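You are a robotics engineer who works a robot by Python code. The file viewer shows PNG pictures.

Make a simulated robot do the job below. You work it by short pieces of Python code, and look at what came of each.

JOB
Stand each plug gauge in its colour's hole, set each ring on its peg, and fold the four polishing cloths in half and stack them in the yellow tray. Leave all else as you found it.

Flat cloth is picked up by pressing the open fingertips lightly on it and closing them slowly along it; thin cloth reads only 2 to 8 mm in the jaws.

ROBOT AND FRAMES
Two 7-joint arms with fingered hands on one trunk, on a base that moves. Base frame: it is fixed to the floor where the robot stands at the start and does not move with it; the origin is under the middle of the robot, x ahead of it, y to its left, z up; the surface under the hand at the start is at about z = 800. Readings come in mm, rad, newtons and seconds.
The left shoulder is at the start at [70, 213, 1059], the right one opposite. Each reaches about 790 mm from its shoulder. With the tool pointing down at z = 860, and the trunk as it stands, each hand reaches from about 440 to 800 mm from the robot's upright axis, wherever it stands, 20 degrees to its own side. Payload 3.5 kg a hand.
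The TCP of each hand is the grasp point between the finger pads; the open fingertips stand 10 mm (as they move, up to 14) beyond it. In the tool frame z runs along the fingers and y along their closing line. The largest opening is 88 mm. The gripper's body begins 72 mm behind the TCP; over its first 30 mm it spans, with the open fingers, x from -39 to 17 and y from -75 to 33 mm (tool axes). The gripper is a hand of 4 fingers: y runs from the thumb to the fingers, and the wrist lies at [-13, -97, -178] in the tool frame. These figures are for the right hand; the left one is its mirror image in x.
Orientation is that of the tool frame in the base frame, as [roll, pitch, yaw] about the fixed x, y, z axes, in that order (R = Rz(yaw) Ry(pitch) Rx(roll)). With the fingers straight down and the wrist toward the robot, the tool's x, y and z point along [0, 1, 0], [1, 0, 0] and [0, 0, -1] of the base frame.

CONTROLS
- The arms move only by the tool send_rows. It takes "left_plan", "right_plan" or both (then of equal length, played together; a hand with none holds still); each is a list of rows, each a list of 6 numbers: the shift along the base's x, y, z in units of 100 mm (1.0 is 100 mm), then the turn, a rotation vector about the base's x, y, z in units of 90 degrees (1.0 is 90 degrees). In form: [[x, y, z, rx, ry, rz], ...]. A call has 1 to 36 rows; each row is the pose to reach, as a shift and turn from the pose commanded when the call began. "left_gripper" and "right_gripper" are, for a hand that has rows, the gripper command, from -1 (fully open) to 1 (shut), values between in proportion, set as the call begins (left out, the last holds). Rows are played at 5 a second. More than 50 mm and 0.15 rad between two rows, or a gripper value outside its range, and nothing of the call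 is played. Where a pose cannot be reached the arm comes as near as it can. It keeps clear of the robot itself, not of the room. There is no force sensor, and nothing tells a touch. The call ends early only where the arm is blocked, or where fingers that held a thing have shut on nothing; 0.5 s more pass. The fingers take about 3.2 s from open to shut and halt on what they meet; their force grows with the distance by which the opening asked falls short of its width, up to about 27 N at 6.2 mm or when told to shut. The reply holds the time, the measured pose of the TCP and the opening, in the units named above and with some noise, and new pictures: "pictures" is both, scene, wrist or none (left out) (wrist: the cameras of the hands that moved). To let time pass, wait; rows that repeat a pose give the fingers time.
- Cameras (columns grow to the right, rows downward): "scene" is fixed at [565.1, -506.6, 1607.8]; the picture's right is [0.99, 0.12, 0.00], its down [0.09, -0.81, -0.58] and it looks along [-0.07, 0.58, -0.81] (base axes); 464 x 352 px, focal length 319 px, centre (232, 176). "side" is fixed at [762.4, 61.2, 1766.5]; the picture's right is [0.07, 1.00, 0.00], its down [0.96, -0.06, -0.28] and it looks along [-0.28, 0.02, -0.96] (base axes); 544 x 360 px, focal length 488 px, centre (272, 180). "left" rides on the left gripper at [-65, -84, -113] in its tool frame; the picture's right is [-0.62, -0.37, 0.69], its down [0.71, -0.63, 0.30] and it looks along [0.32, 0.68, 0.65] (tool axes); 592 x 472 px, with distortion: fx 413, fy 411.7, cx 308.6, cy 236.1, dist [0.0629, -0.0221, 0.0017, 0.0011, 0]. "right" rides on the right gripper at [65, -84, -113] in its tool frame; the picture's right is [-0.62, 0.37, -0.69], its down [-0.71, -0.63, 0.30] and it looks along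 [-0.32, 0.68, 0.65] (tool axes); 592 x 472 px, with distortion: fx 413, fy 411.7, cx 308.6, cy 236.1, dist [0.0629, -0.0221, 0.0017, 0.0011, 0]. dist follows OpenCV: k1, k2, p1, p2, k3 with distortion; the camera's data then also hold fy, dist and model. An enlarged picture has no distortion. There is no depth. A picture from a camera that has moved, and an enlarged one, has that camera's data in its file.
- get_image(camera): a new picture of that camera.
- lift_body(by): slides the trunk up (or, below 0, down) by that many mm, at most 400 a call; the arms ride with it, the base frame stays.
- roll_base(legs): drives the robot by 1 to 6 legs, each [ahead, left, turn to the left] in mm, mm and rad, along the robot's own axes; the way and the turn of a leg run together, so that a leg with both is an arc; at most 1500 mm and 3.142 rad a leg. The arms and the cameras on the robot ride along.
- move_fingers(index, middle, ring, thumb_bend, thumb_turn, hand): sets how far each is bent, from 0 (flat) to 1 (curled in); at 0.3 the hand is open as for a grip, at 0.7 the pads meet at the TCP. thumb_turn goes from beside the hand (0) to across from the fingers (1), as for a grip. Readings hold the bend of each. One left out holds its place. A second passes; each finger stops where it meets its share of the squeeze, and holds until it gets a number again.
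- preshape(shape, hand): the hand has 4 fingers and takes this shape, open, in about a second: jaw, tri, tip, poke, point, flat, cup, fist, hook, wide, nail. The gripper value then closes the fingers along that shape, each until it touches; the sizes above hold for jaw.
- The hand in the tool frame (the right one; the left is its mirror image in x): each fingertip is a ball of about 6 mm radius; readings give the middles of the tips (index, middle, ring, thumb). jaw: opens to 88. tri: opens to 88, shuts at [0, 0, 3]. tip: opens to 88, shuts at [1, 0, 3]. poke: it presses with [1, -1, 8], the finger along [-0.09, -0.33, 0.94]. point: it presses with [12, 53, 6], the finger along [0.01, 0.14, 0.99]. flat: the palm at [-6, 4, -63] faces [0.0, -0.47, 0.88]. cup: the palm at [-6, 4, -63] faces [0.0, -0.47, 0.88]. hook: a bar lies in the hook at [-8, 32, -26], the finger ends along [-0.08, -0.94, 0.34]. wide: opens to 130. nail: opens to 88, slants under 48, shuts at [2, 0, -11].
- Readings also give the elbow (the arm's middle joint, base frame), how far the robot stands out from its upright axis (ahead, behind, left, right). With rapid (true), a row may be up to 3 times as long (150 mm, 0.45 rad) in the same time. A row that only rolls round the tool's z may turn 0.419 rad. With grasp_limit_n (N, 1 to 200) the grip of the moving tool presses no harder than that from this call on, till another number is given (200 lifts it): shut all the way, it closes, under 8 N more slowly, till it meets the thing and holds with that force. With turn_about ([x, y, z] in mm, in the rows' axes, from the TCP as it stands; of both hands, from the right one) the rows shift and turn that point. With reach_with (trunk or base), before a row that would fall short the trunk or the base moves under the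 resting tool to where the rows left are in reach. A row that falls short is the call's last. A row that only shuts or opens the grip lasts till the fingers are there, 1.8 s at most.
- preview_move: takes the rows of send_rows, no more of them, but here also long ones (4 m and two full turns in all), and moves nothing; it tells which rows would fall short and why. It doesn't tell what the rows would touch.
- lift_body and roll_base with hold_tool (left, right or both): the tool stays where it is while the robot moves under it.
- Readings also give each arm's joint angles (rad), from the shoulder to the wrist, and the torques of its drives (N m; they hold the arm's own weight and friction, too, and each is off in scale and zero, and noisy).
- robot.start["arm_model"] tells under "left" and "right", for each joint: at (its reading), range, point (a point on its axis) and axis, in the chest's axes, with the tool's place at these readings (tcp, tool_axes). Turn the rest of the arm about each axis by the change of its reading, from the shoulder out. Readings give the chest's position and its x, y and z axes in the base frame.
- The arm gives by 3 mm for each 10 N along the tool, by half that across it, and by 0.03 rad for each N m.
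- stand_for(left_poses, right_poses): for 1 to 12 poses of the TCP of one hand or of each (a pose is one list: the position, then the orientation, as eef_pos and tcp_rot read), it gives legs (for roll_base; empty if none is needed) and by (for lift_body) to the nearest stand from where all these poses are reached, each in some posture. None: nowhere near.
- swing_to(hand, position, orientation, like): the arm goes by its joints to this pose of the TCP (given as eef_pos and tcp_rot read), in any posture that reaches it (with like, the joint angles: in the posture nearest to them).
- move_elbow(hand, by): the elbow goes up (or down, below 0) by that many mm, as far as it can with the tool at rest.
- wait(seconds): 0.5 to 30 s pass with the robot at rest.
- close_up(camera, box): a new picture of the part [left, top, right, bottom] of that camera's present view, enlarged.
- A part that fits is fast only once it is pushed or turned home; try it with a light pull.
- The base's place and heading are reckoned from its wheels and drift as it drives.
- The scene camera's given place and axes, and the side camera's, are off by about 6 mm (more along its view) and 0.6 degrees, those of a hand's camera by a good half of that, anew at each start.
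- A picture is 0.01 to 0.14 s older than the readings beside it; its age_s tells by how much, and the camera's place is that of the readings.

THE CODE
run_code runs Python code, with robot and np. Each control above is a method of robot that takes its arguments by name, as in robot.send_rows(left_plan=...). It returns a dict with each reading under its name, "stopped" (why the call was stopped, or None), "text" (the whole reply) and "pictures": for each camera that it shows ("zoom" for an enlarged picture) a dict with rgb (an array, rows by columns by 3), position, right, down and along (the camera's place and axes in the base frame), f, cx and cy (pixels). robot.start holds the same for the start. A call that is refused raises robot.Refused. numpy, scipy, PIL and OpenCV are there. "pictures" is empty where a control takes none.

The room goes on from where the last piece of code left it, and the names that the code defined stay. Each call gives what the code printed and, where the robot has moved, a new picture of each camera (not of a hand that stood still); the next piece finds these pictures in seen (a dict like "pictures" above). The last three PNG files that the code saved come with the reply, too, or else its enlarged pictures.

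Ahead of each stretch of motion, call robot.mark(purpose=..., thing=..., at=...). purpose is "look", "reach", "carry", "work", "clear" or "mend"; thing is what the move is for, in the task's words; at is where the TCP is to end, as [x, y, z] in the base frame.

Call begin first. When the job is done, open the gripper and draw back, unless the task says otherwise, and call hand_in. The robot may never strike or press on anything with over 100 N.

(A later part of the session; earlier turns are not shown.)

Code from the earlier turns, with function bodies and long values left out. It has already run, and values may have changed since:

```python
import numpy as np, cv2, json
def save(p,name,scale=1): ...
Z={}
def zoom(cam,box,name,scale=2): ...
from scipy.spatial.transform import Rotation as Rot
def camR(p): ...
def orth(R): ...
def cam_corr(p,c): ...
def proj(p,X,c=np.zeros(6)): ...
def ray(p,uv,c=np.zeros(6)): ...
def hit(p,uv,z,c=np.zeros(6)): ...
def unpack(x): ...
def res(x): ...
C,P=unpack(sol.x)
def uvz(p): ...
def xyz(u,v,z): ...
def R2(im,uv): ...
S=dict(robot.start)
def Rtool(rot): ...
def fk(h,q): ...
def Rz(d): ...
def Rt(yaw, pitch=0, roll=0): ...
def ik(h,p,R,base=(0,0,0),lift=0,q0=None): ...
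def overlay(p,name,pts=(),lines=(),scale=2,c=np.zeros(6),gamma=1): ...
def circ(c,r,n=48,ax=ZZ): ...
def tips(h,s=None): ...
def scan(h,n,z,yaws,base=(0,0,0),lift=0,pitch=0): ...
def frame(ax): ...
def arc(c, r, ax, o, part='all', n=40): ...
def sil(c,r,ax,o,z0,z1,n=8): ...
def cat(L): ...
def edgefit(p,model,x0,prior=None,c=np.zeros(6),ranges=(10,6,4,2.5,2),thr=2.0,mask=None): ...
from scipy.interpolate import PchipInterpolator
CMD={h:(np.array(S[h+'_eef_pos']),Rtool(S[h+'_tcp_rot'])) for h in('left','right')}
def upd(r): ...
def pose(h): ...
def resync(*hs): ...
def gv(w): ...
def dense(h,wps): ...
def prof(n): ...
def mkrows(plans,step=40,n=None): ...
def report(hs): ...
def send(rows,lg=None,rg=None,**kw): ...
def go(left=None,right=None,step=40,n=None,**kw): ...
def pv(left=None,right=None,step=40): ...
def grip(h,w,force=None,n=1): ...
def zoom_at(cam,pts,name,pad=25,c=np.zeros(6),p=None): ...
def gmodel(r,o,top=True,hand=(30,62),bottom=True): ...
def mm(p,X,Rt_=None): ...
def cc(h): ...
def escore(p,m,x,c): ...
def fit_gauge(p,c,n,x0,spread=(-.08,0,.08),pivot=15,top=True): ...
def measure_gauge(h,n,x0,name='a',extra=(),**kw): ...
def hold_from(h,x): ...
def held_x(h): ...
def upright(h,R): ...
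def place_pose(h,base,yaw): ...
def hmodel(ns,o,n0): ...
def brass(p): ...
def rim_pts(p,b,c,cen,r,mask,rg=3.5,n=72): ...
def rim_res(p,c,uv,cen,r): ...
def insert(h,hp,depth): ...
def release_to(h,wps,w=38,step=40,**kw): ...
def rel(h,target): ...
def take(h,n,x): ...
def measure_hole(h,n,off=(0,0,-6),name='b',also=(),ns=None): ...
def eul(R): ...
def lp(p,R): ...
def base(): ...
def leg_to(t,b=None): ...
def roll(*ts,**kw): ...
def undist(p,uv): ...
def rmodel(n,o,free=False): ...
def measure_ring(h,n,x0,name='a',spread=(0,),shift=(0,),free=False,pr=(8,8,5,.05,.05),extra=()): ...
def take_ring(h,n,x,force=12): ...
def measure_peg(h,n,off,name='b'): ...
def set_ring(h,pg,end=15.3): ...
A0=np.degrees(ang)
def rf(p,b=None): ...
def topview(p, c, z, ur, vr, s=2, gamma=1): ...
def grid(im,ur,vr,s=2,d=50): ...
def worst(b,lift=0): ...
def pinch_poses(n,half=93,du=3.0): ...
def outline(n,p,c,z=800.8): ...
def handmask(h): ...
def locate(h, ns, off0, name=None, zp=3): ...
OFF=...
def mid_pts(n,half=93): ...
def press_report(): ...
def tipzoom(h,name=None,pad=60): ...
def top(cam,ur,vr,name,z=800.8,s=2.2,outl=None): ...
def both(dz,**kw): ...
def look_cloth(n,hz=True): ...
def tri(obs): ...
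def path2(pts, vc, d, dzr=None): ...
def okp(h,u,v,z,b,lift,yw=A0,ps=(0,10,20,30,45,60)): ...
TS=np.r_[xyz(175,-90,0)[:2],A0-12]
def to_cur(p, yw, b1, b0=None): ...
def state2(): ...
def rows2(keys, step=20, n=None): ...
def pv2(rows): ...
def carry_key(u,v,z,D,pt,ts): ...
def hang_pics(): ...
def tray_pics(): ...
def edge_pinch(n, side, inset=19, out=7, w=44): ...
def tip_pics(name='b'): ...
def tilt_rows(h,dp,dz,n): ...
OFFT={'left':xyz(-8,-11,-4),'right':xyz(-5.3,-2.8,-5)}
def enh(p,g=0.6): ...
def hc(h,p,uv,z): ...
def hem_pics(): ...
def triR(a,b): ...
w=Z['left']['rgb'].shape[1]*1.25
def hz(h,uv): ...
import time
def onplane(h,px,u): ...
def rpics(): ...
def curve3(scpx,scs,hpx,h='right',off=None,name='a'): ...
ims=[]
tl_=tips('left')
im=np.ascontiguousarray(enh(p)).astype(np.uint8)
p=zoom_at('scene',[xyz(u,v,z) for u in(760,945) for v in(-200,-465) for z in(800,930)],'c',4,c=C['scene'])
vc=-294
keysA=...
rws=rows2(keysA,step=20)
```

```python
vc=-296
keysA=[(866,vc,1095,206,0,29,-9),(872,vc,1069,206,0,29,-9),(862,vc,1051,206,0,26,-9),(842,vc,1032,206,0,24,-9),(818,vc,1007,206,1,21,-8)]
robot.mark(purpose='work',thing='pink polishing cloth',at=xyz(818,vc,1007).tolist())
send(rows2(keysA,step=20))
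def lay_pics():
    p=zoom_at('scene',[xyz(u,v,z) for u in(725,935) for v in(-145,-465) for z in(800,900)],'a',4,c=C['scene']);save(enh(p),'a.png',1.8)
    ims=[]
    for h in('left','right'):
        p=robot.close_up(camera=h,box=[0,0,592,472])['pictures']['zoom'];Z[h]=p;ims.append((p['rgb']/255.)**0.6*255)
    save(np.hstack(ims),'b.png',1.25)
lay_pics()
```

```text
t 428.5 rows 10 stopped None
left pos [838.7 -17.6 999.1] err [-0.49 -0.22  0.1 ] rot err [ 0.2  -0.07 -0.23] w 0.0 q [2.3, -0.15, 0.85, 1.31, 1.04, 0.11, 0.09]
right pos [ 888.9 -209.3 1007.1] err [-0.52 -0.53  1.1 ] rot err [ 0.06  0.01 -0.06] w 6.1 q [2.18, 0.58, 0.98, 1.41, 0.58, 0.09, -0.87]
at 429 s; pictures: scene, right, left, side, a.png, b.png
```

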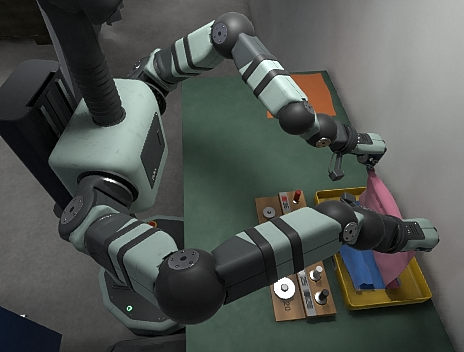

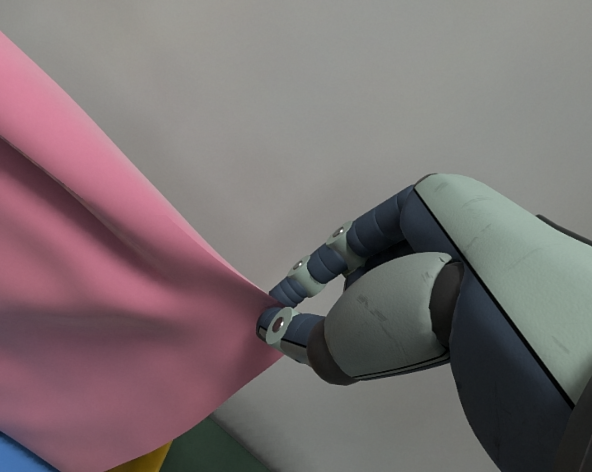

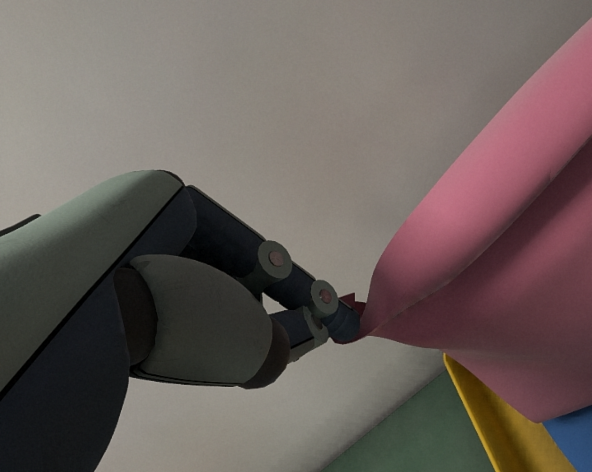

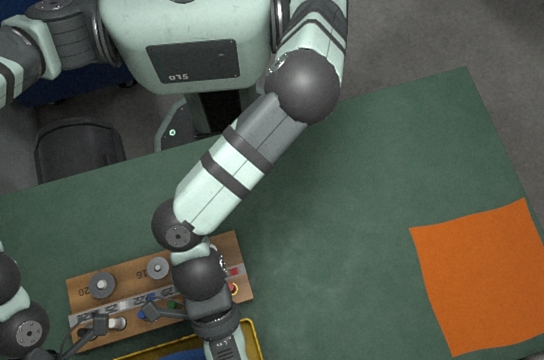

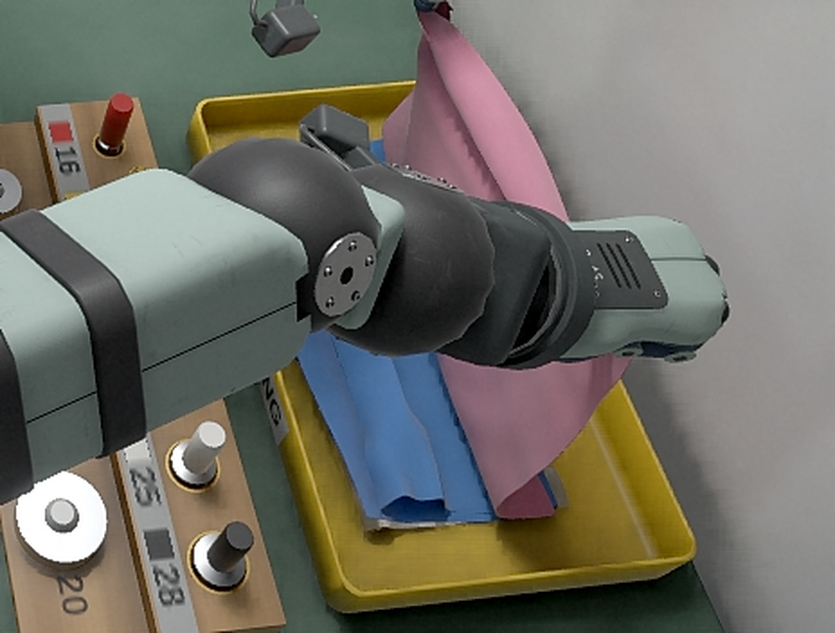

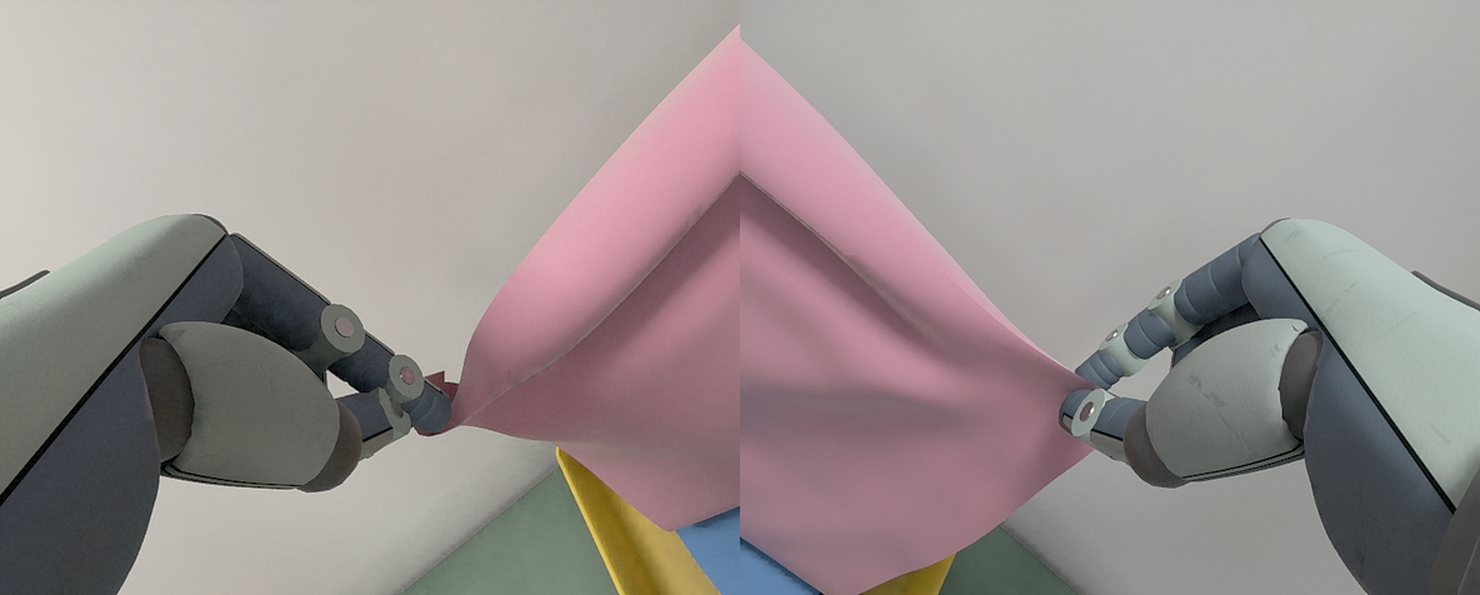

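```python
for nm,px in [('corner',(553,516)),('bend',(497,517)),('bend2',(492,505)),('blue fold corner',(556,500)),('left bend',(383,125))]:
    print(nm,[uvz(hit(Z['a'],np.array(px)/1.8,z,C['scene'])).round(0).tolist() for z in (815,822,830)])
for px in [(672,530),(738,507)]:
    print('L',[hc('left',Z['left'],np.array(px)/1.25,z).round(0).tolist() for z in (815,825,835)])
for px in [(822,594),(742,538)]:
    print('R',[hc('right',Z['right'],(np.array(px)-[w,0])/1.25,z).round(0).tolist() for z in (815,825,835)])
print('blue left edge',[hc('left',Z['left'],np.array(px)/1.25,812).round(0).tolist() for px in [(680,533),(718,592)]])
```

```text
corner [[869.0, -428.0, 815.0], [865.0, -429.0, 822.0], [861.0, -431.0, 830.0]]
bend [[837.0, -425.0, 815.0], [834.0, -427.0, 822.0], [830.0, -429.0, 830.0]]
bend2 [[837.0, -418.0, 815.0], [834.0, -420.0, 822.0], [829.0, -422.0, 830.0]]
blue fold corner [[875.0, -419.0, 815.0], [871.0, -421.0, 822.0], [866.0, -423.0, 830.0]]
left bend [[862.0, -164.0, 815.0], [858.0, -168.0, 822.0], [854.0, -173.0, 830.0]]
L [[859.0, -180.0, 815.0], [853.0, -183.0, 825.0], [847.0, -186.0, 835.0]]
L [[850.0, -211.0, 815.0], [845.0, -213.0, 825.0], [839.0, -215.0, 835.0]]
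R [[835.0, -424.0, 815.0], [830.0, -421.0, 825.0], [825.0, -418.0, 835.0]]
R [[835.0, -379.0, 815.0], [830.0, -377.0, 825.0], [825.0, -376.0, 835.0]]
blue left edge [[857.0, -181.0, 812.0], [828.0, -181.0, 812.0]]
at 429 s; pictures: none, as the robot has not moved
```

```python
vc=-297
keysB=[(797,vc,986,206,1.5,19,-7),(765,vc,948,206,1.5,15,-6),(753,vc,932,206,1,13,-5)]
robot.mark(purpose='work',thing='pink polishing cloth',at=xyz(753,vc,932).tolist())
send(rows2(keysB,step=20));lay_pics()
```

```text
t 432.0 rows 8 stopped None
left pos [775.6 -33.2 925.4] err [-0.45 -0.35 -0.1 ] rot err [-0.13  0.05 -0.18] w 0.0 q [2.25, -0.13, 0.93, 1.54, 1.11, 0.14, 0.28]
right pos [ 825.4 -224.4  930.5] err [-0.88 -0.17  1.  ] rot err [-0.05  0.18 -0.  ] w 6.1 q [2.16, 0.7, 0.94, 1.68, 0.64, 0.18, -0.82]
at 433 s; pictures: scene, right, left, side, a.png, b.png
```

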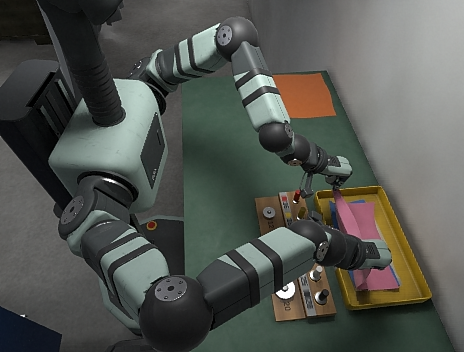

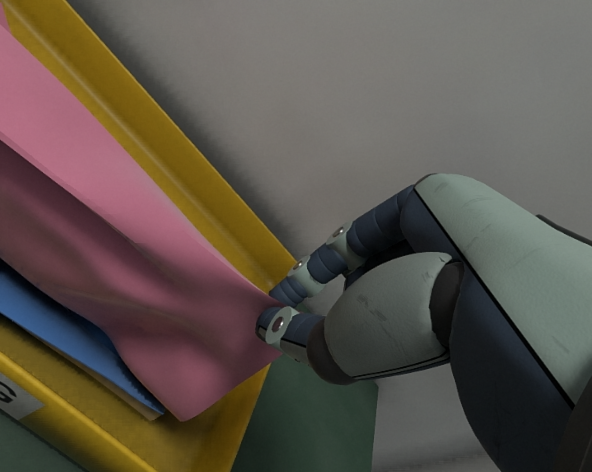

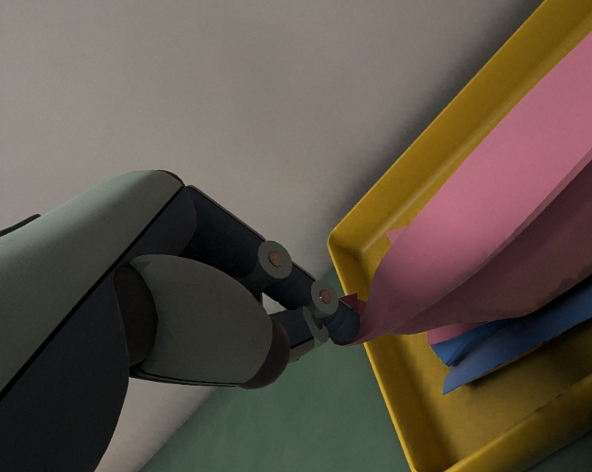

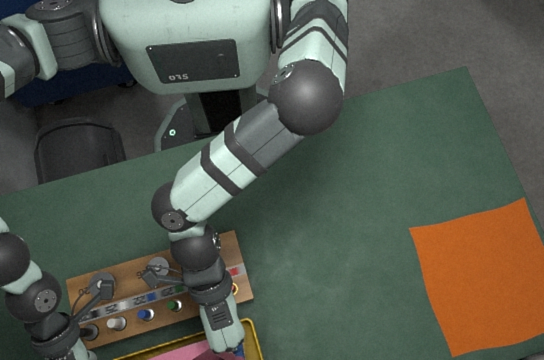

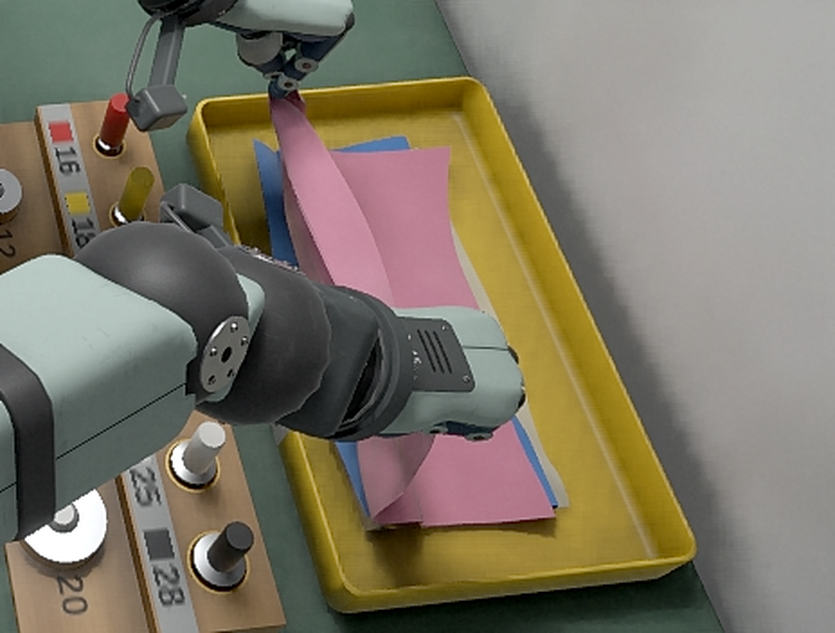

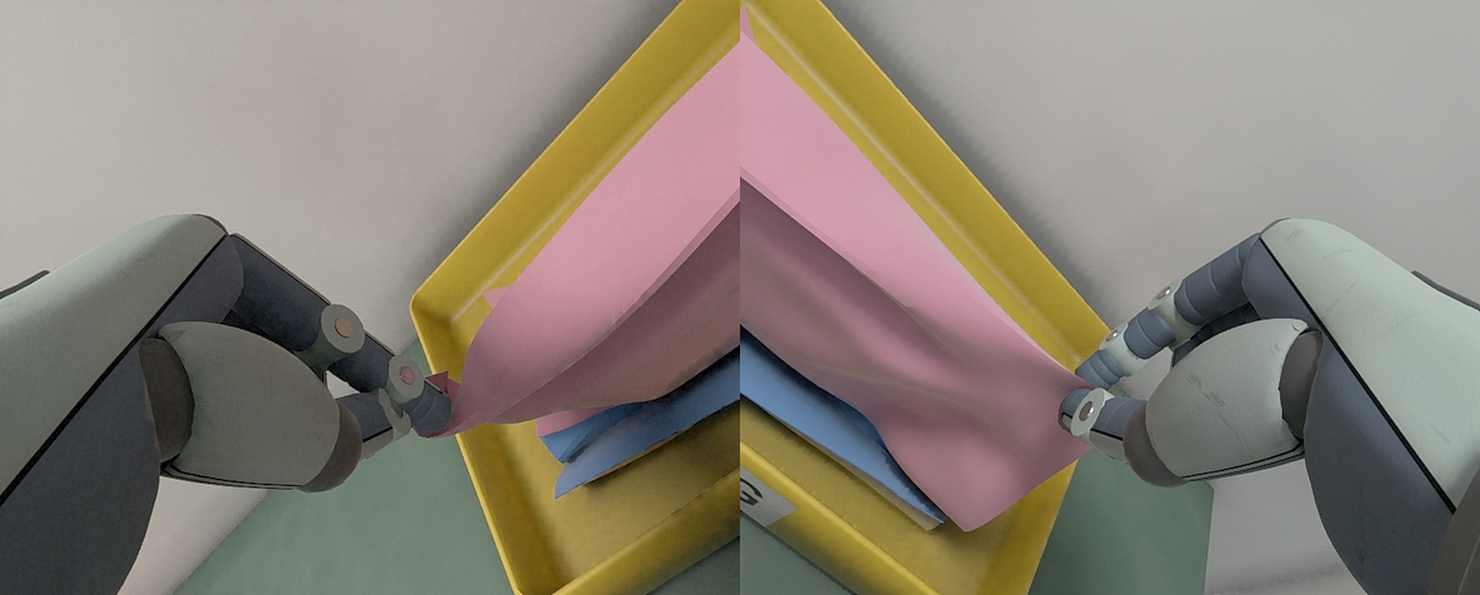

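```python
for nm,px in [('Lcorner',(451,148)),('edge',(449,200)),('edge',(458,255)),('edge',(480,312)),('edge',(513,420)),('Rcorner',(553,518)),('Rbend',(372,518)),('Rside',(422,526)),('Lside',(335,152))]:
    print(nm,[uvz(hit(Z['a'],np.array(px)/1.8,z,C['scene'])).round(0).tolist() for z in (815,822,830)])
X,e=tri([(Z['a'],np.array((451,148))/1.8,C['scene']),(Z['left'],np.array((484,293))/1.25,cc('left')-np.r_[OFF['left'],0,0,0])]);print('Lcorner',uvz(X),e)
X,e=tri([(Z['a'],np.array((255,141))/1.8,C['scene']),(Z['left'],np.array((555,498))/1.25,cc('left')-np.r_[OFF['left'],0,0,0])]);print('blue L near corner',uvz(X),e)
X,e=tri([(Z['a'],np.array((372,518))/1.8,C['scene']),(Z['right'],(np.array((966,531))-[w,0])/1.25,cc('right')-np.r_[OFF['right'],0,0,0])]);print('Rbend',uvz(X),e)
for px in [(537,435),(570,425),(620,405),(680,385),(738,345)]:
    print('L',[hc('left',Z['left'],np.array(px)/1.25,z).round(0).tolist() for z in (825,835,845)])
for px in [(966,531),(900,470),(860,410),(800,378),(742,330)]:
    print('R',[hc('right',Z['right'],(np.array(px)-[w,0])/1.25,z).round(0).tolist() for z in (820,830,840)])
p=zoom_at('scene',[xyz(u,v,z) for u in(745,800) for v in(-160,-260) for z in(820,940)],'c',4,c=C['scene']);save(enh(p),'c.png',1.8)
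```

```text
Lcorner [[901.0, -186.0, 815.0], [897.0, -190.0, 822.0], [892.0, -194.0, 830.0]]
edge [[885.0, -224.0, 815.0], [881.0, -228.0, 822.0], [877.0, -232.0, 830.0]]
edge [[876.0, -264.0, 815.0], [872.0, -267.0, 822.0], [868.0, -271.0, 830.0]]
edge [[875.0, -303.0, 815.0], [871.0, -306.0, 822.0], [867.0, -309.0, 830.0]]
edge [[869.0, -371.0, 815.0], [865.0, -374.0, 822.0], [860.0, -376.0, 830.0]]
Rcorner [[869.0, -429.0, 815.0], [865.0, -431.0, 822.0], [861.0, -433.0, 830.0]]
Rbend [[767.0, -418.0, 815.0], [764.0, -420.0, 822.0], [760.0, -422.0, 830.0]]
Rside [[793.0, -426.0, 815.0], [790.0, -427.0, 822.0], [786.0, -429.0, 830.0]]
Lside [[822.0, -181.0, 815.0], [819.0, -185.0, 822.0], [815.0, -190.0, 830.0]]
Lcorner [ 895.87 -192.08  821.6 ] [2.1, 2.1]
blue L near corner [ 770.36 -169.02  815.81] [1.1, 1.1]
Rbend [ 751.9  -426.63  844.12] [2.4, 2.4]
L [[792.0, -181.0, 825.0], [785.0, -185.0, 835.0], [777.0, -189.0, 845.0]]
L [[785.0, -196.0, 825.0], [778.0, -200.0, 835.0], [771.0, -203.0, 845.0]]
L [[778.0, -218.0, 825.0], [771.0, -221.0, 835.0], [764.0, -223.0, 845.0]]
L [[768.0, -241.0, 825.0], [762.0, -242.0, 835.0], [756.0, -243.0, 845.0]]
L [[766.0, -264.0, 825.0], [760.0, -264.0, 835.0], [754.0, -264.0, 845.0]]
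R [[763.0, -438.0, 820.0], [757.0, -433.0, 830.0], [752.0, -429.0, 840.0]]
R [[765.0, -398.0, 820.0], [759.0, -395.0, 830.0], [753.0, -392.0, 840.0]]
R [[774.0, -369.0, 820.0], [767.0, -367.0, 830.0], [761.0, -366.0, 840.0]]
R [[767.0, -343.0, 820.0], [762.0, -343.0, 830.0], [756.0, -343.0, 840.0]]
R [[767.0, -316.0, 820.0], [761.0, -317.0, 830.0], [755.0, -318.0, 840.0]]
at 435 s; pictures: c.png
```

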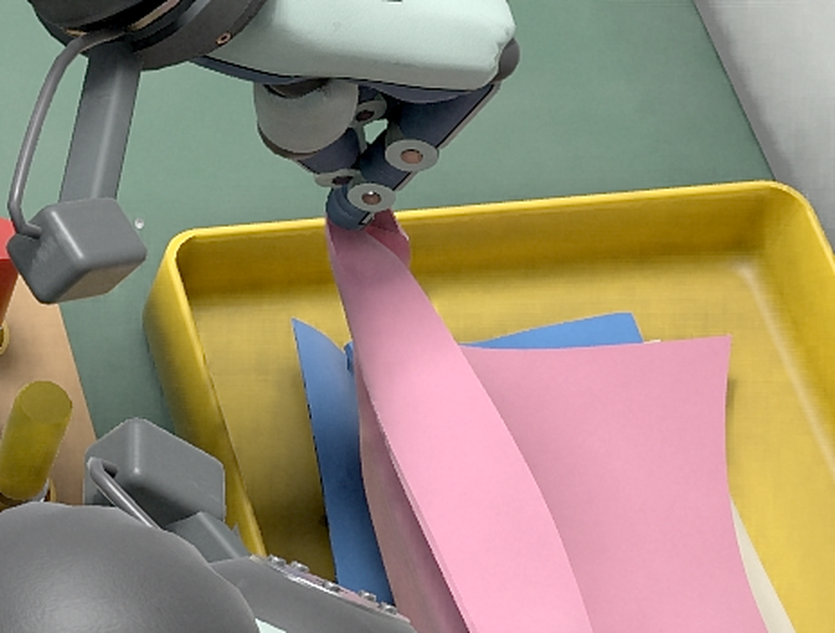

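```python
keysC=[(785,-299,920,206,-2,15,-3),(822,-302,895,206,-5,18,-1),(849,-304,868,206,-7.5,20,0),(862,-305,847,206,-8.5,22,0)]
rws=rows2(keysC,step=18)
txt=robot.preview_move(left_plan=rws['left'].tolist(),right_plan=rws['right'].tolist())['text'];print(txt[:300])
if 'fall short' not in txt:
    robot.mark(purpose='work',thing='pink polishing cloth',at=xyz(862,-305,847).tolist())
    send(rws);lay_pics()
```

```text
every row is in reach
left fingertips at the last pose, as now bent (base frame): [[895.0, -20.0, 840.0], [880.0, -9.0, 888.0], [876.0, 6.0, 893.0], [902.0, -10.0, 844.0]]
right fingertips at the last pose, as now bent (base frame): [[922.0, -208.0, 843.0], [897.0, -219.0, 888.0], [894.0, -234.0, 89
t 439.9 rows 11 stopped None
left pos [900.5 -14.2 842.4] err [-0.44 -0.56 -0.6 ] rot err [ 0.11  0.09 -0.24] w 0.0 q [1.91, -0.16, 0.63, 1.1, 0.65, 0.32, -0.09]
right pos [ 916.6 -210.   843.4] err [-0.87  0.44  1.4 ] rot err [ 0.16  0.21 -0.01] w 6.1 q [1.82, 0.48, 0.91, 1.31, 0.37, 0.4, -0.81]
at 441 s; pictures: scene, right, left, side, a.png, b.png
```

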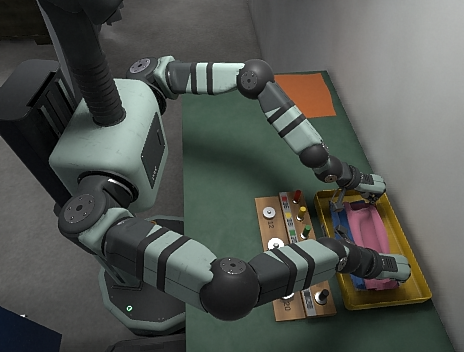

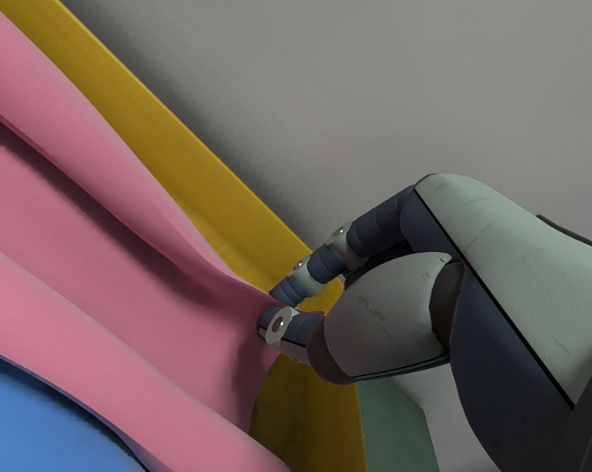

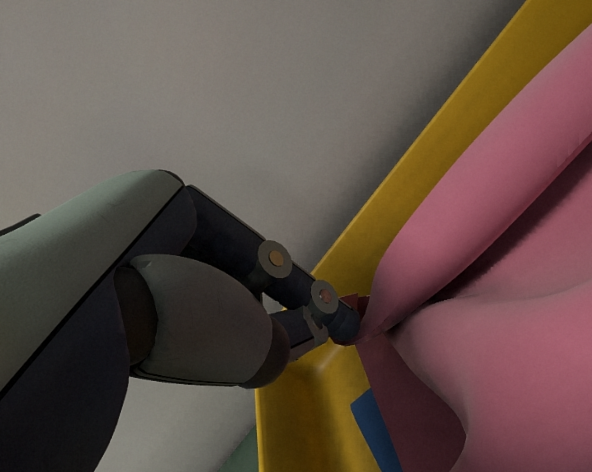

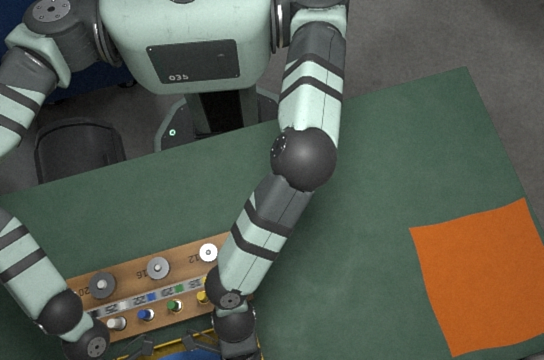

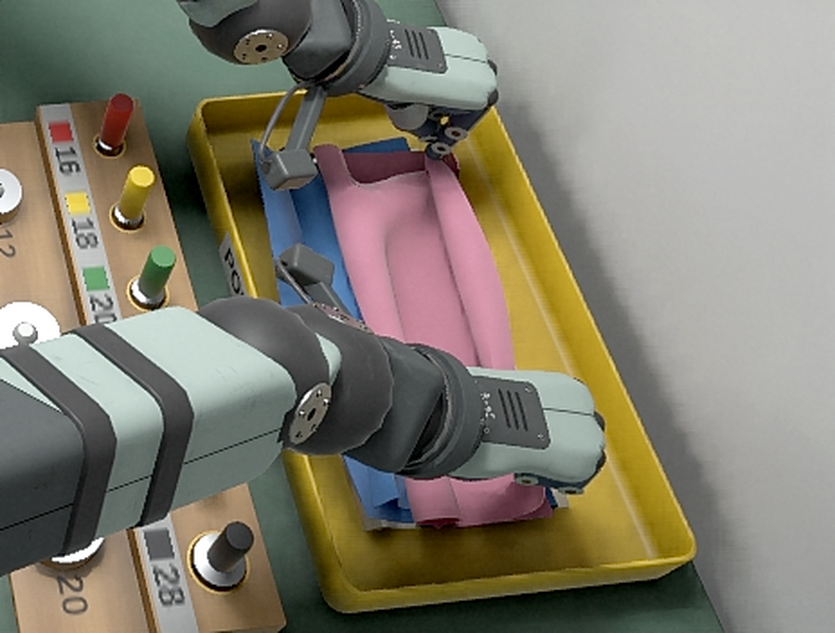

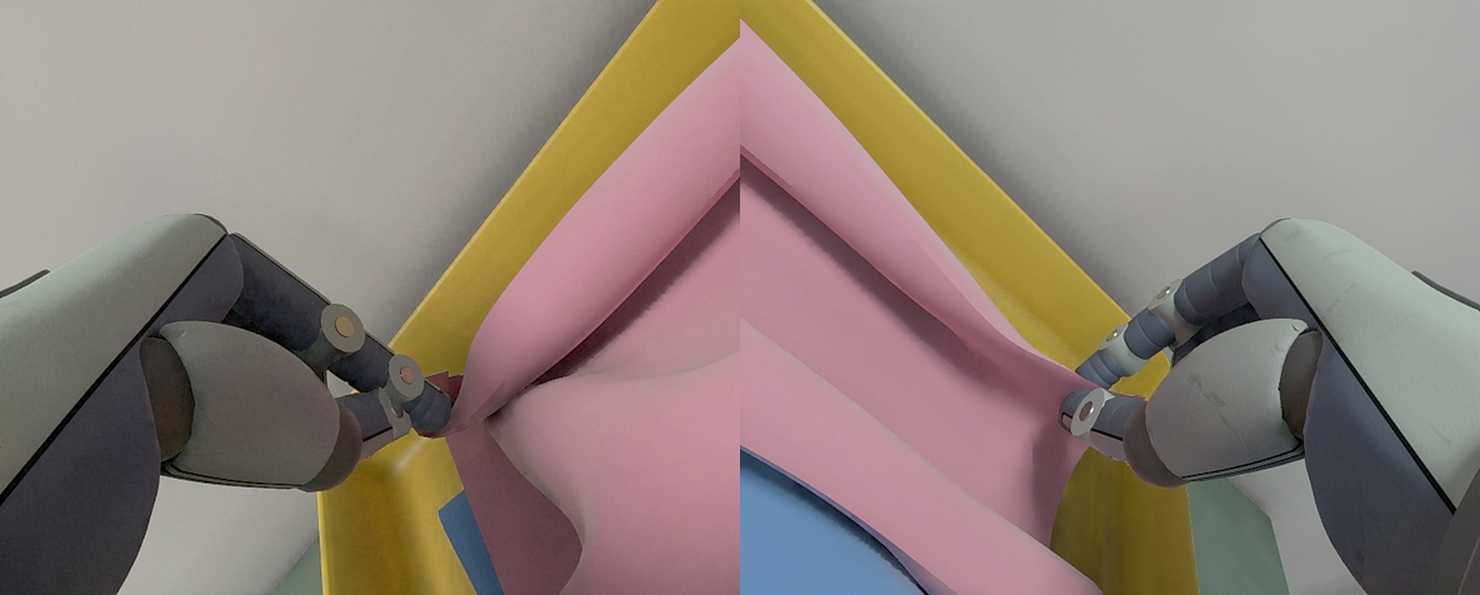

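```python
p=zoom_at('scene',[xyz(u,v,z) for u in(780,915) for v in(-170,-300) for z in(815,860)],'a',2,c=C['scene']);save(enh(p),'a.png',2.2)
p=zoom_at('scene',[xyz(u,v,z) for u in(760,890) for v in(-380,-440) for z in(810,850)],'c',2,c=C['scene']);save(enh(p),'c.png',2.2)
ims=[]
for h,b in(('left',[290,190,592,472]),('right',[20,190,322,472])):
    p=robot.close_up(camera=h,box=b)['pictures']['zoom'];Z[h+'z']=p;ims.append(enh(p,0.7))
save(np.hstack(ims),'b.png',1.5)
```

```text
at 445 s; pictures: a.png, c.png, b.png
```

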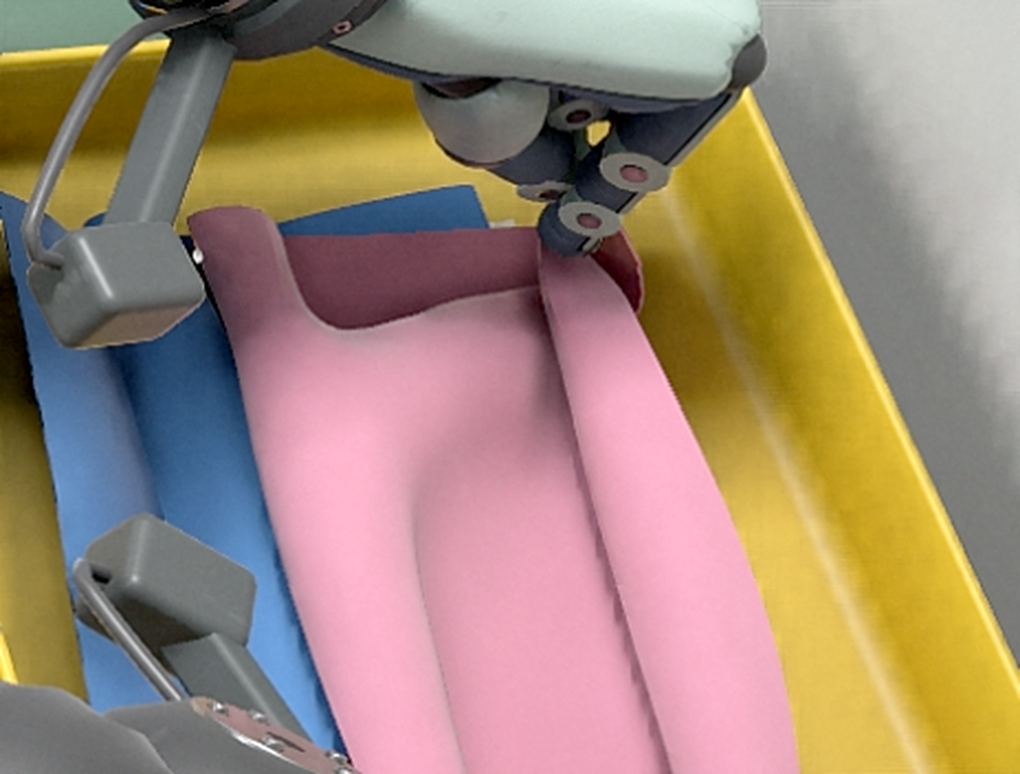

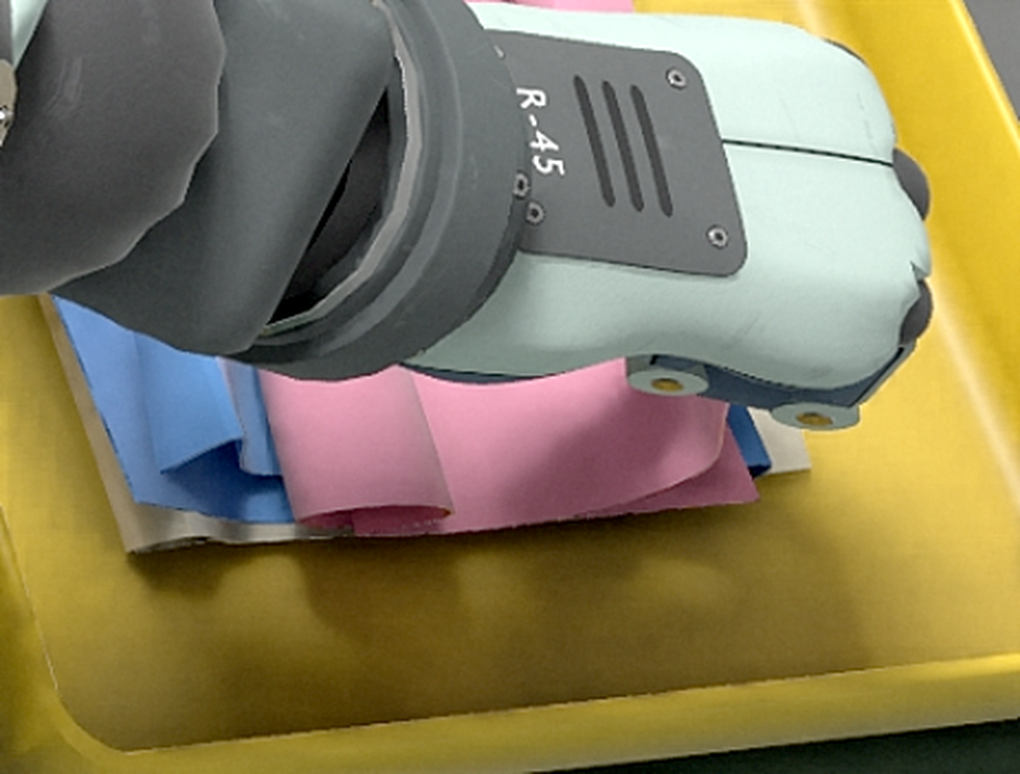

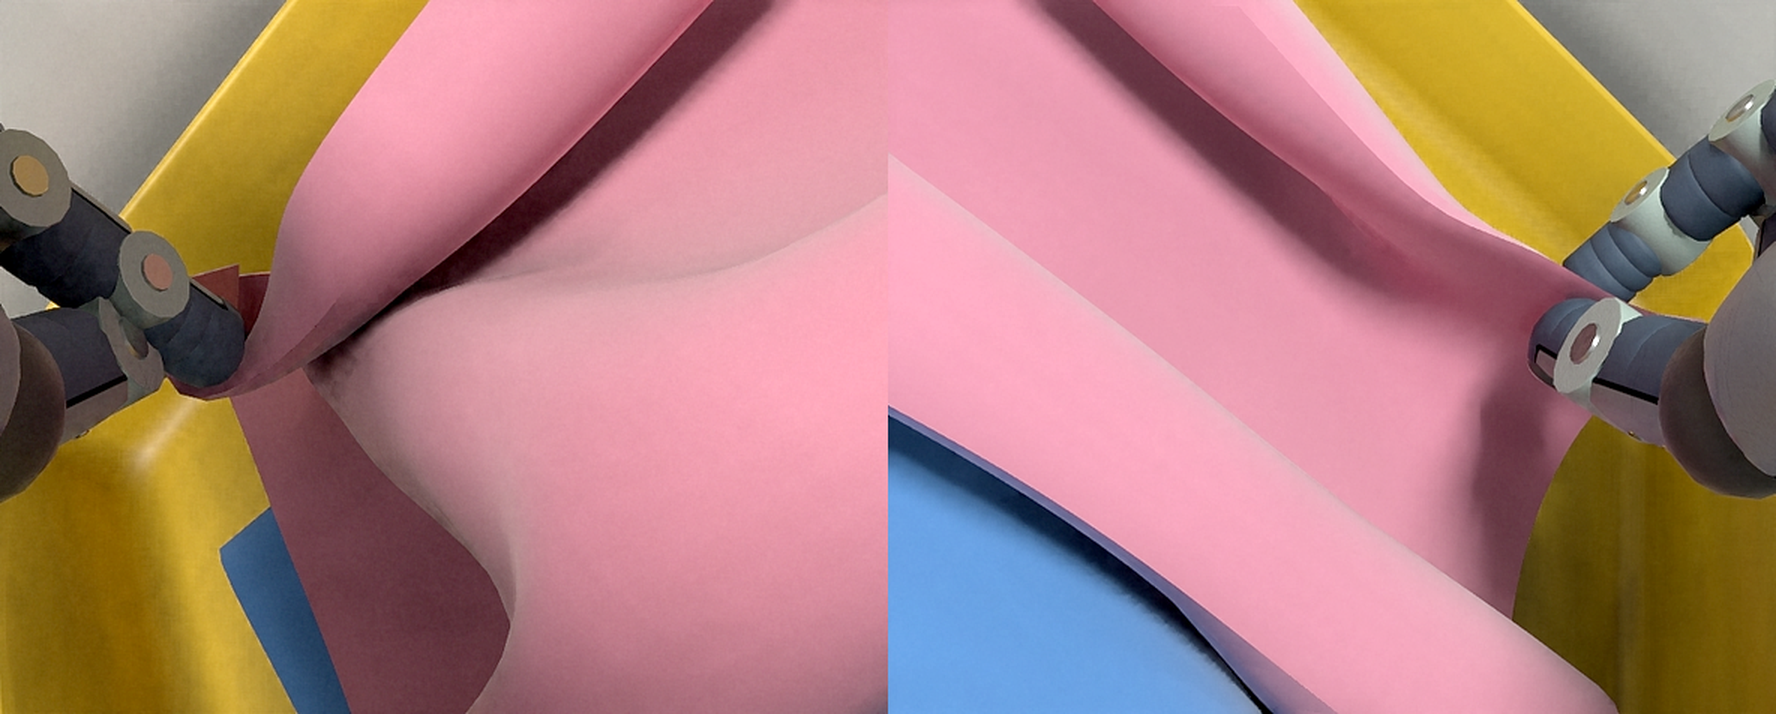

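```python
def rows3(keys,yl,yr,step=20,n=None):
    s0=state2();dz0=(CMD['left'][0]-OFF['left'])[2]-(CMD['right'][0]-OFF['right'])[2]
    K=np.array([np.r_[s0,dz0]]+[np.r_[k[:5],k[6] if len(k)>6 else 0] for k in keys],float)
    Y={'left':yl,'right':yr}
    RV={h:np.array([np.zeros(3)]+[Rot.from_matrix(Rt(A0+k[4]+y,k[5])@CMD[h][1].T).as_rotvec() for k,y in zip(keys,Y[h])]) for h in OFF}
    d=np.maximum(np.linalg.norm(np.diff(K[:,:3],axis=0),axis=1),np.maximum(*[np.linalg.norm(np.diff(RV[h],axis=0),axis=1)*200 for h in OFF]));s=np.r_[0,np.cumsum(np.maximum(d,1e-2))]
    m=n or 1
    while np.max(np.diff(np.r_[0,prof(m)]))*s[-1]>step: m+=1
    t=prof(m)*s[-1];Q=PchipInterpolator(s,K)(t);out={}
    for h,sg in(('left',1),('right',-1)):
        a=np.radians(Q[:,4]);P_=np.array([xyz(q[0]-sg*q[3]/2*np.sin(x),q[1]+sg*q[3]/2*np.cos(x),q[2]+sg*q[5]/2) for q,x in zip(Q,a)])+OFF[h]
        out[h]=np.c_[(P_-CMD[h][0])/100,PchipInterpolator(s,RV[h])(t)/(np.pi/2)]
    return out
def okrows(rws):
    txt=robot.preview_move(**{h+'_plan':np.asarray(k).tolist() for h,k in rws.items()})['text']
    ok='fall short' not in txt;print('in reach' if ok else txt[:400]);return ok
keysD=[(836,-303,880,206,-6,18,0),(792,-299,914,207,-3,14,0)]
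rws=rows3(keysD,[10,20],[5,10],step=20)
if okrows(rws):
    robot.mark(purpose='mend',thing='pink polishing cloth',at=xyz(792,-299,914).tolist())
    send(rws);lay_pics()
    p=zoom_at('scene',[xyz(u,v,z) for u in(760,905) for v in(-165,-280) for z in(815,920)],'c',2,c=C['scene']);save(enh(p),'c.png',2.0)
```

```text
in reach
t 449.3 rows 8 stopped None
left pos [821.9 -25.7 910.7] err [ 0.43 -1.57  0.7 ] rot err [-0.09  0.26 -0.07] w 0.0 q [2.05, -0.33, 0.86, 1.03, 1.28, 0.03, 0.25]
right pos [ 857.7 -219.4  910.1] err [-0.09  0.06  1.1 ] rot err [-0.04 -0.21 -0.1 ] w 6.1 q [2.06, 0.66, 0.91, 1.52, 0.48, 0.09, -0.97]
at 451 s; pictures: scene, right, left, side, a.png, b.png, c.png
```

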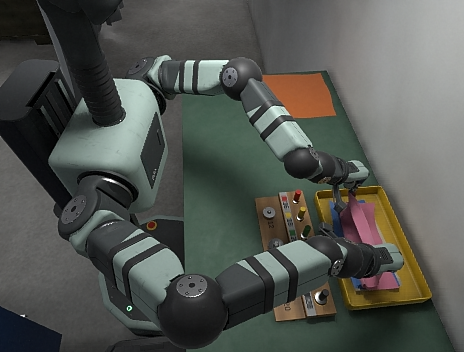

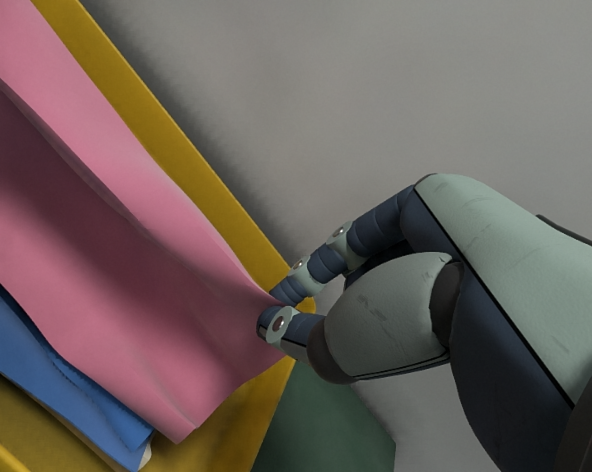

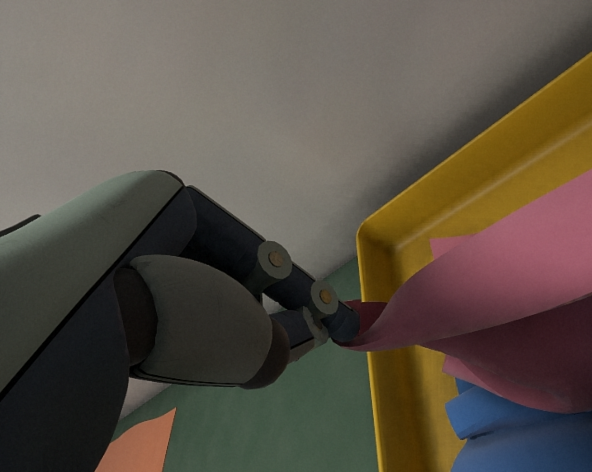

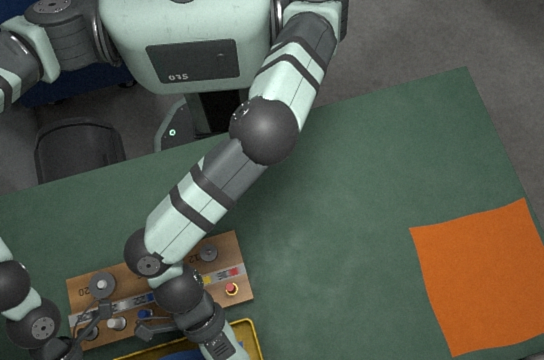

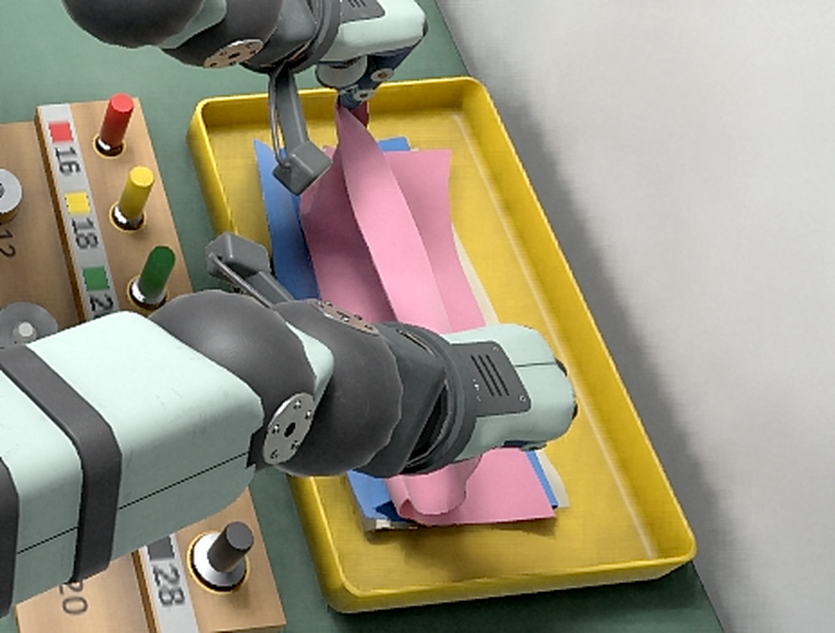

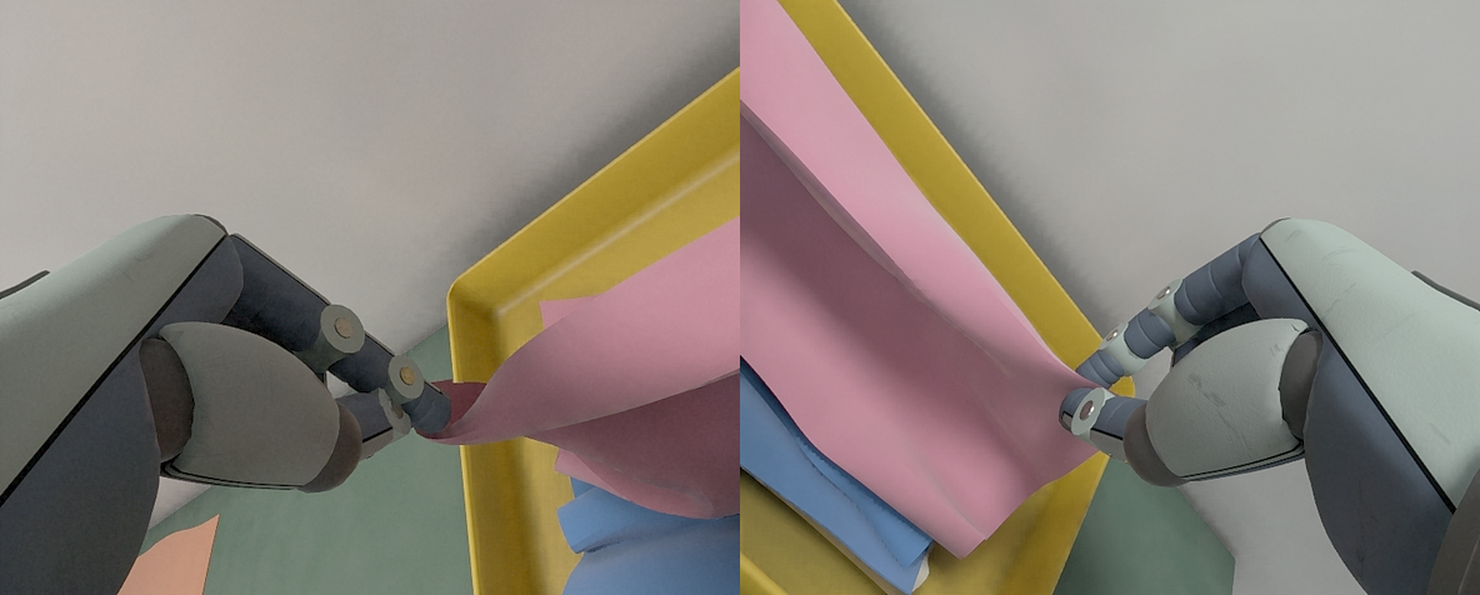

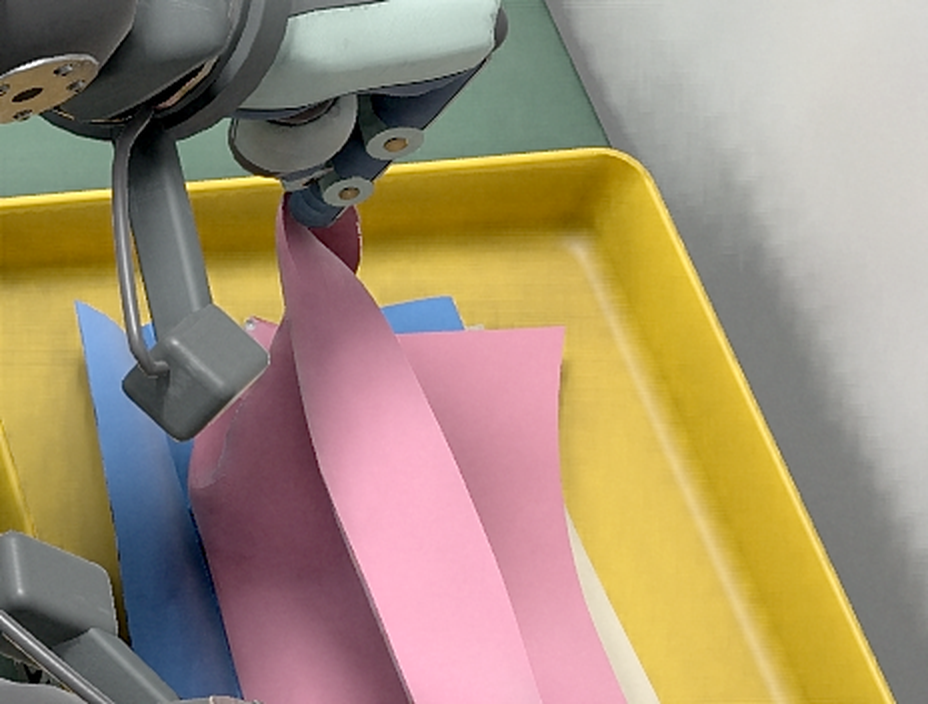

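```python
keysE=[(760,-294,936,206,-5,12,0)]
rws=rows3(keysE,[22],[10],step=16)
if okrows(rws):
    robot.mark(purpose='mend',thing='pink polishing cloth',at=xyz(760,-294,936).tolist())
    send(rws);lay_pics()
    p=zoom_at('scene',[xyz(u,v,z) for u in(740,905) for v in(-165,-280) for z in(815,940)],'c',2,c=C['scene']);save(enh(p),'c.png',2.0)
```

```text
in reach
t 454.7 rows 4 stopped None
left pos [793.2 -27.8 932.2] err [ 0.41 -1.47  0.2 ] rot err [ 0.09 -0.16 -0.08] w 0.0 q [2.16, -0.28, 0.92, 1.2, 1.32, -0.01, 0.32]
right pos [ 820.6 -222.3  931.9] err [-1.24 -0.52  0.9 ] rot err [ 0.22  0.06 -0.05] w 6.2 q [2.18, 0.72, 0.91, 1.68, 0.6, 0.11, -0.88]
at 456 s; pictures: scene, right, left, side, a.png, b.png, c.png
```

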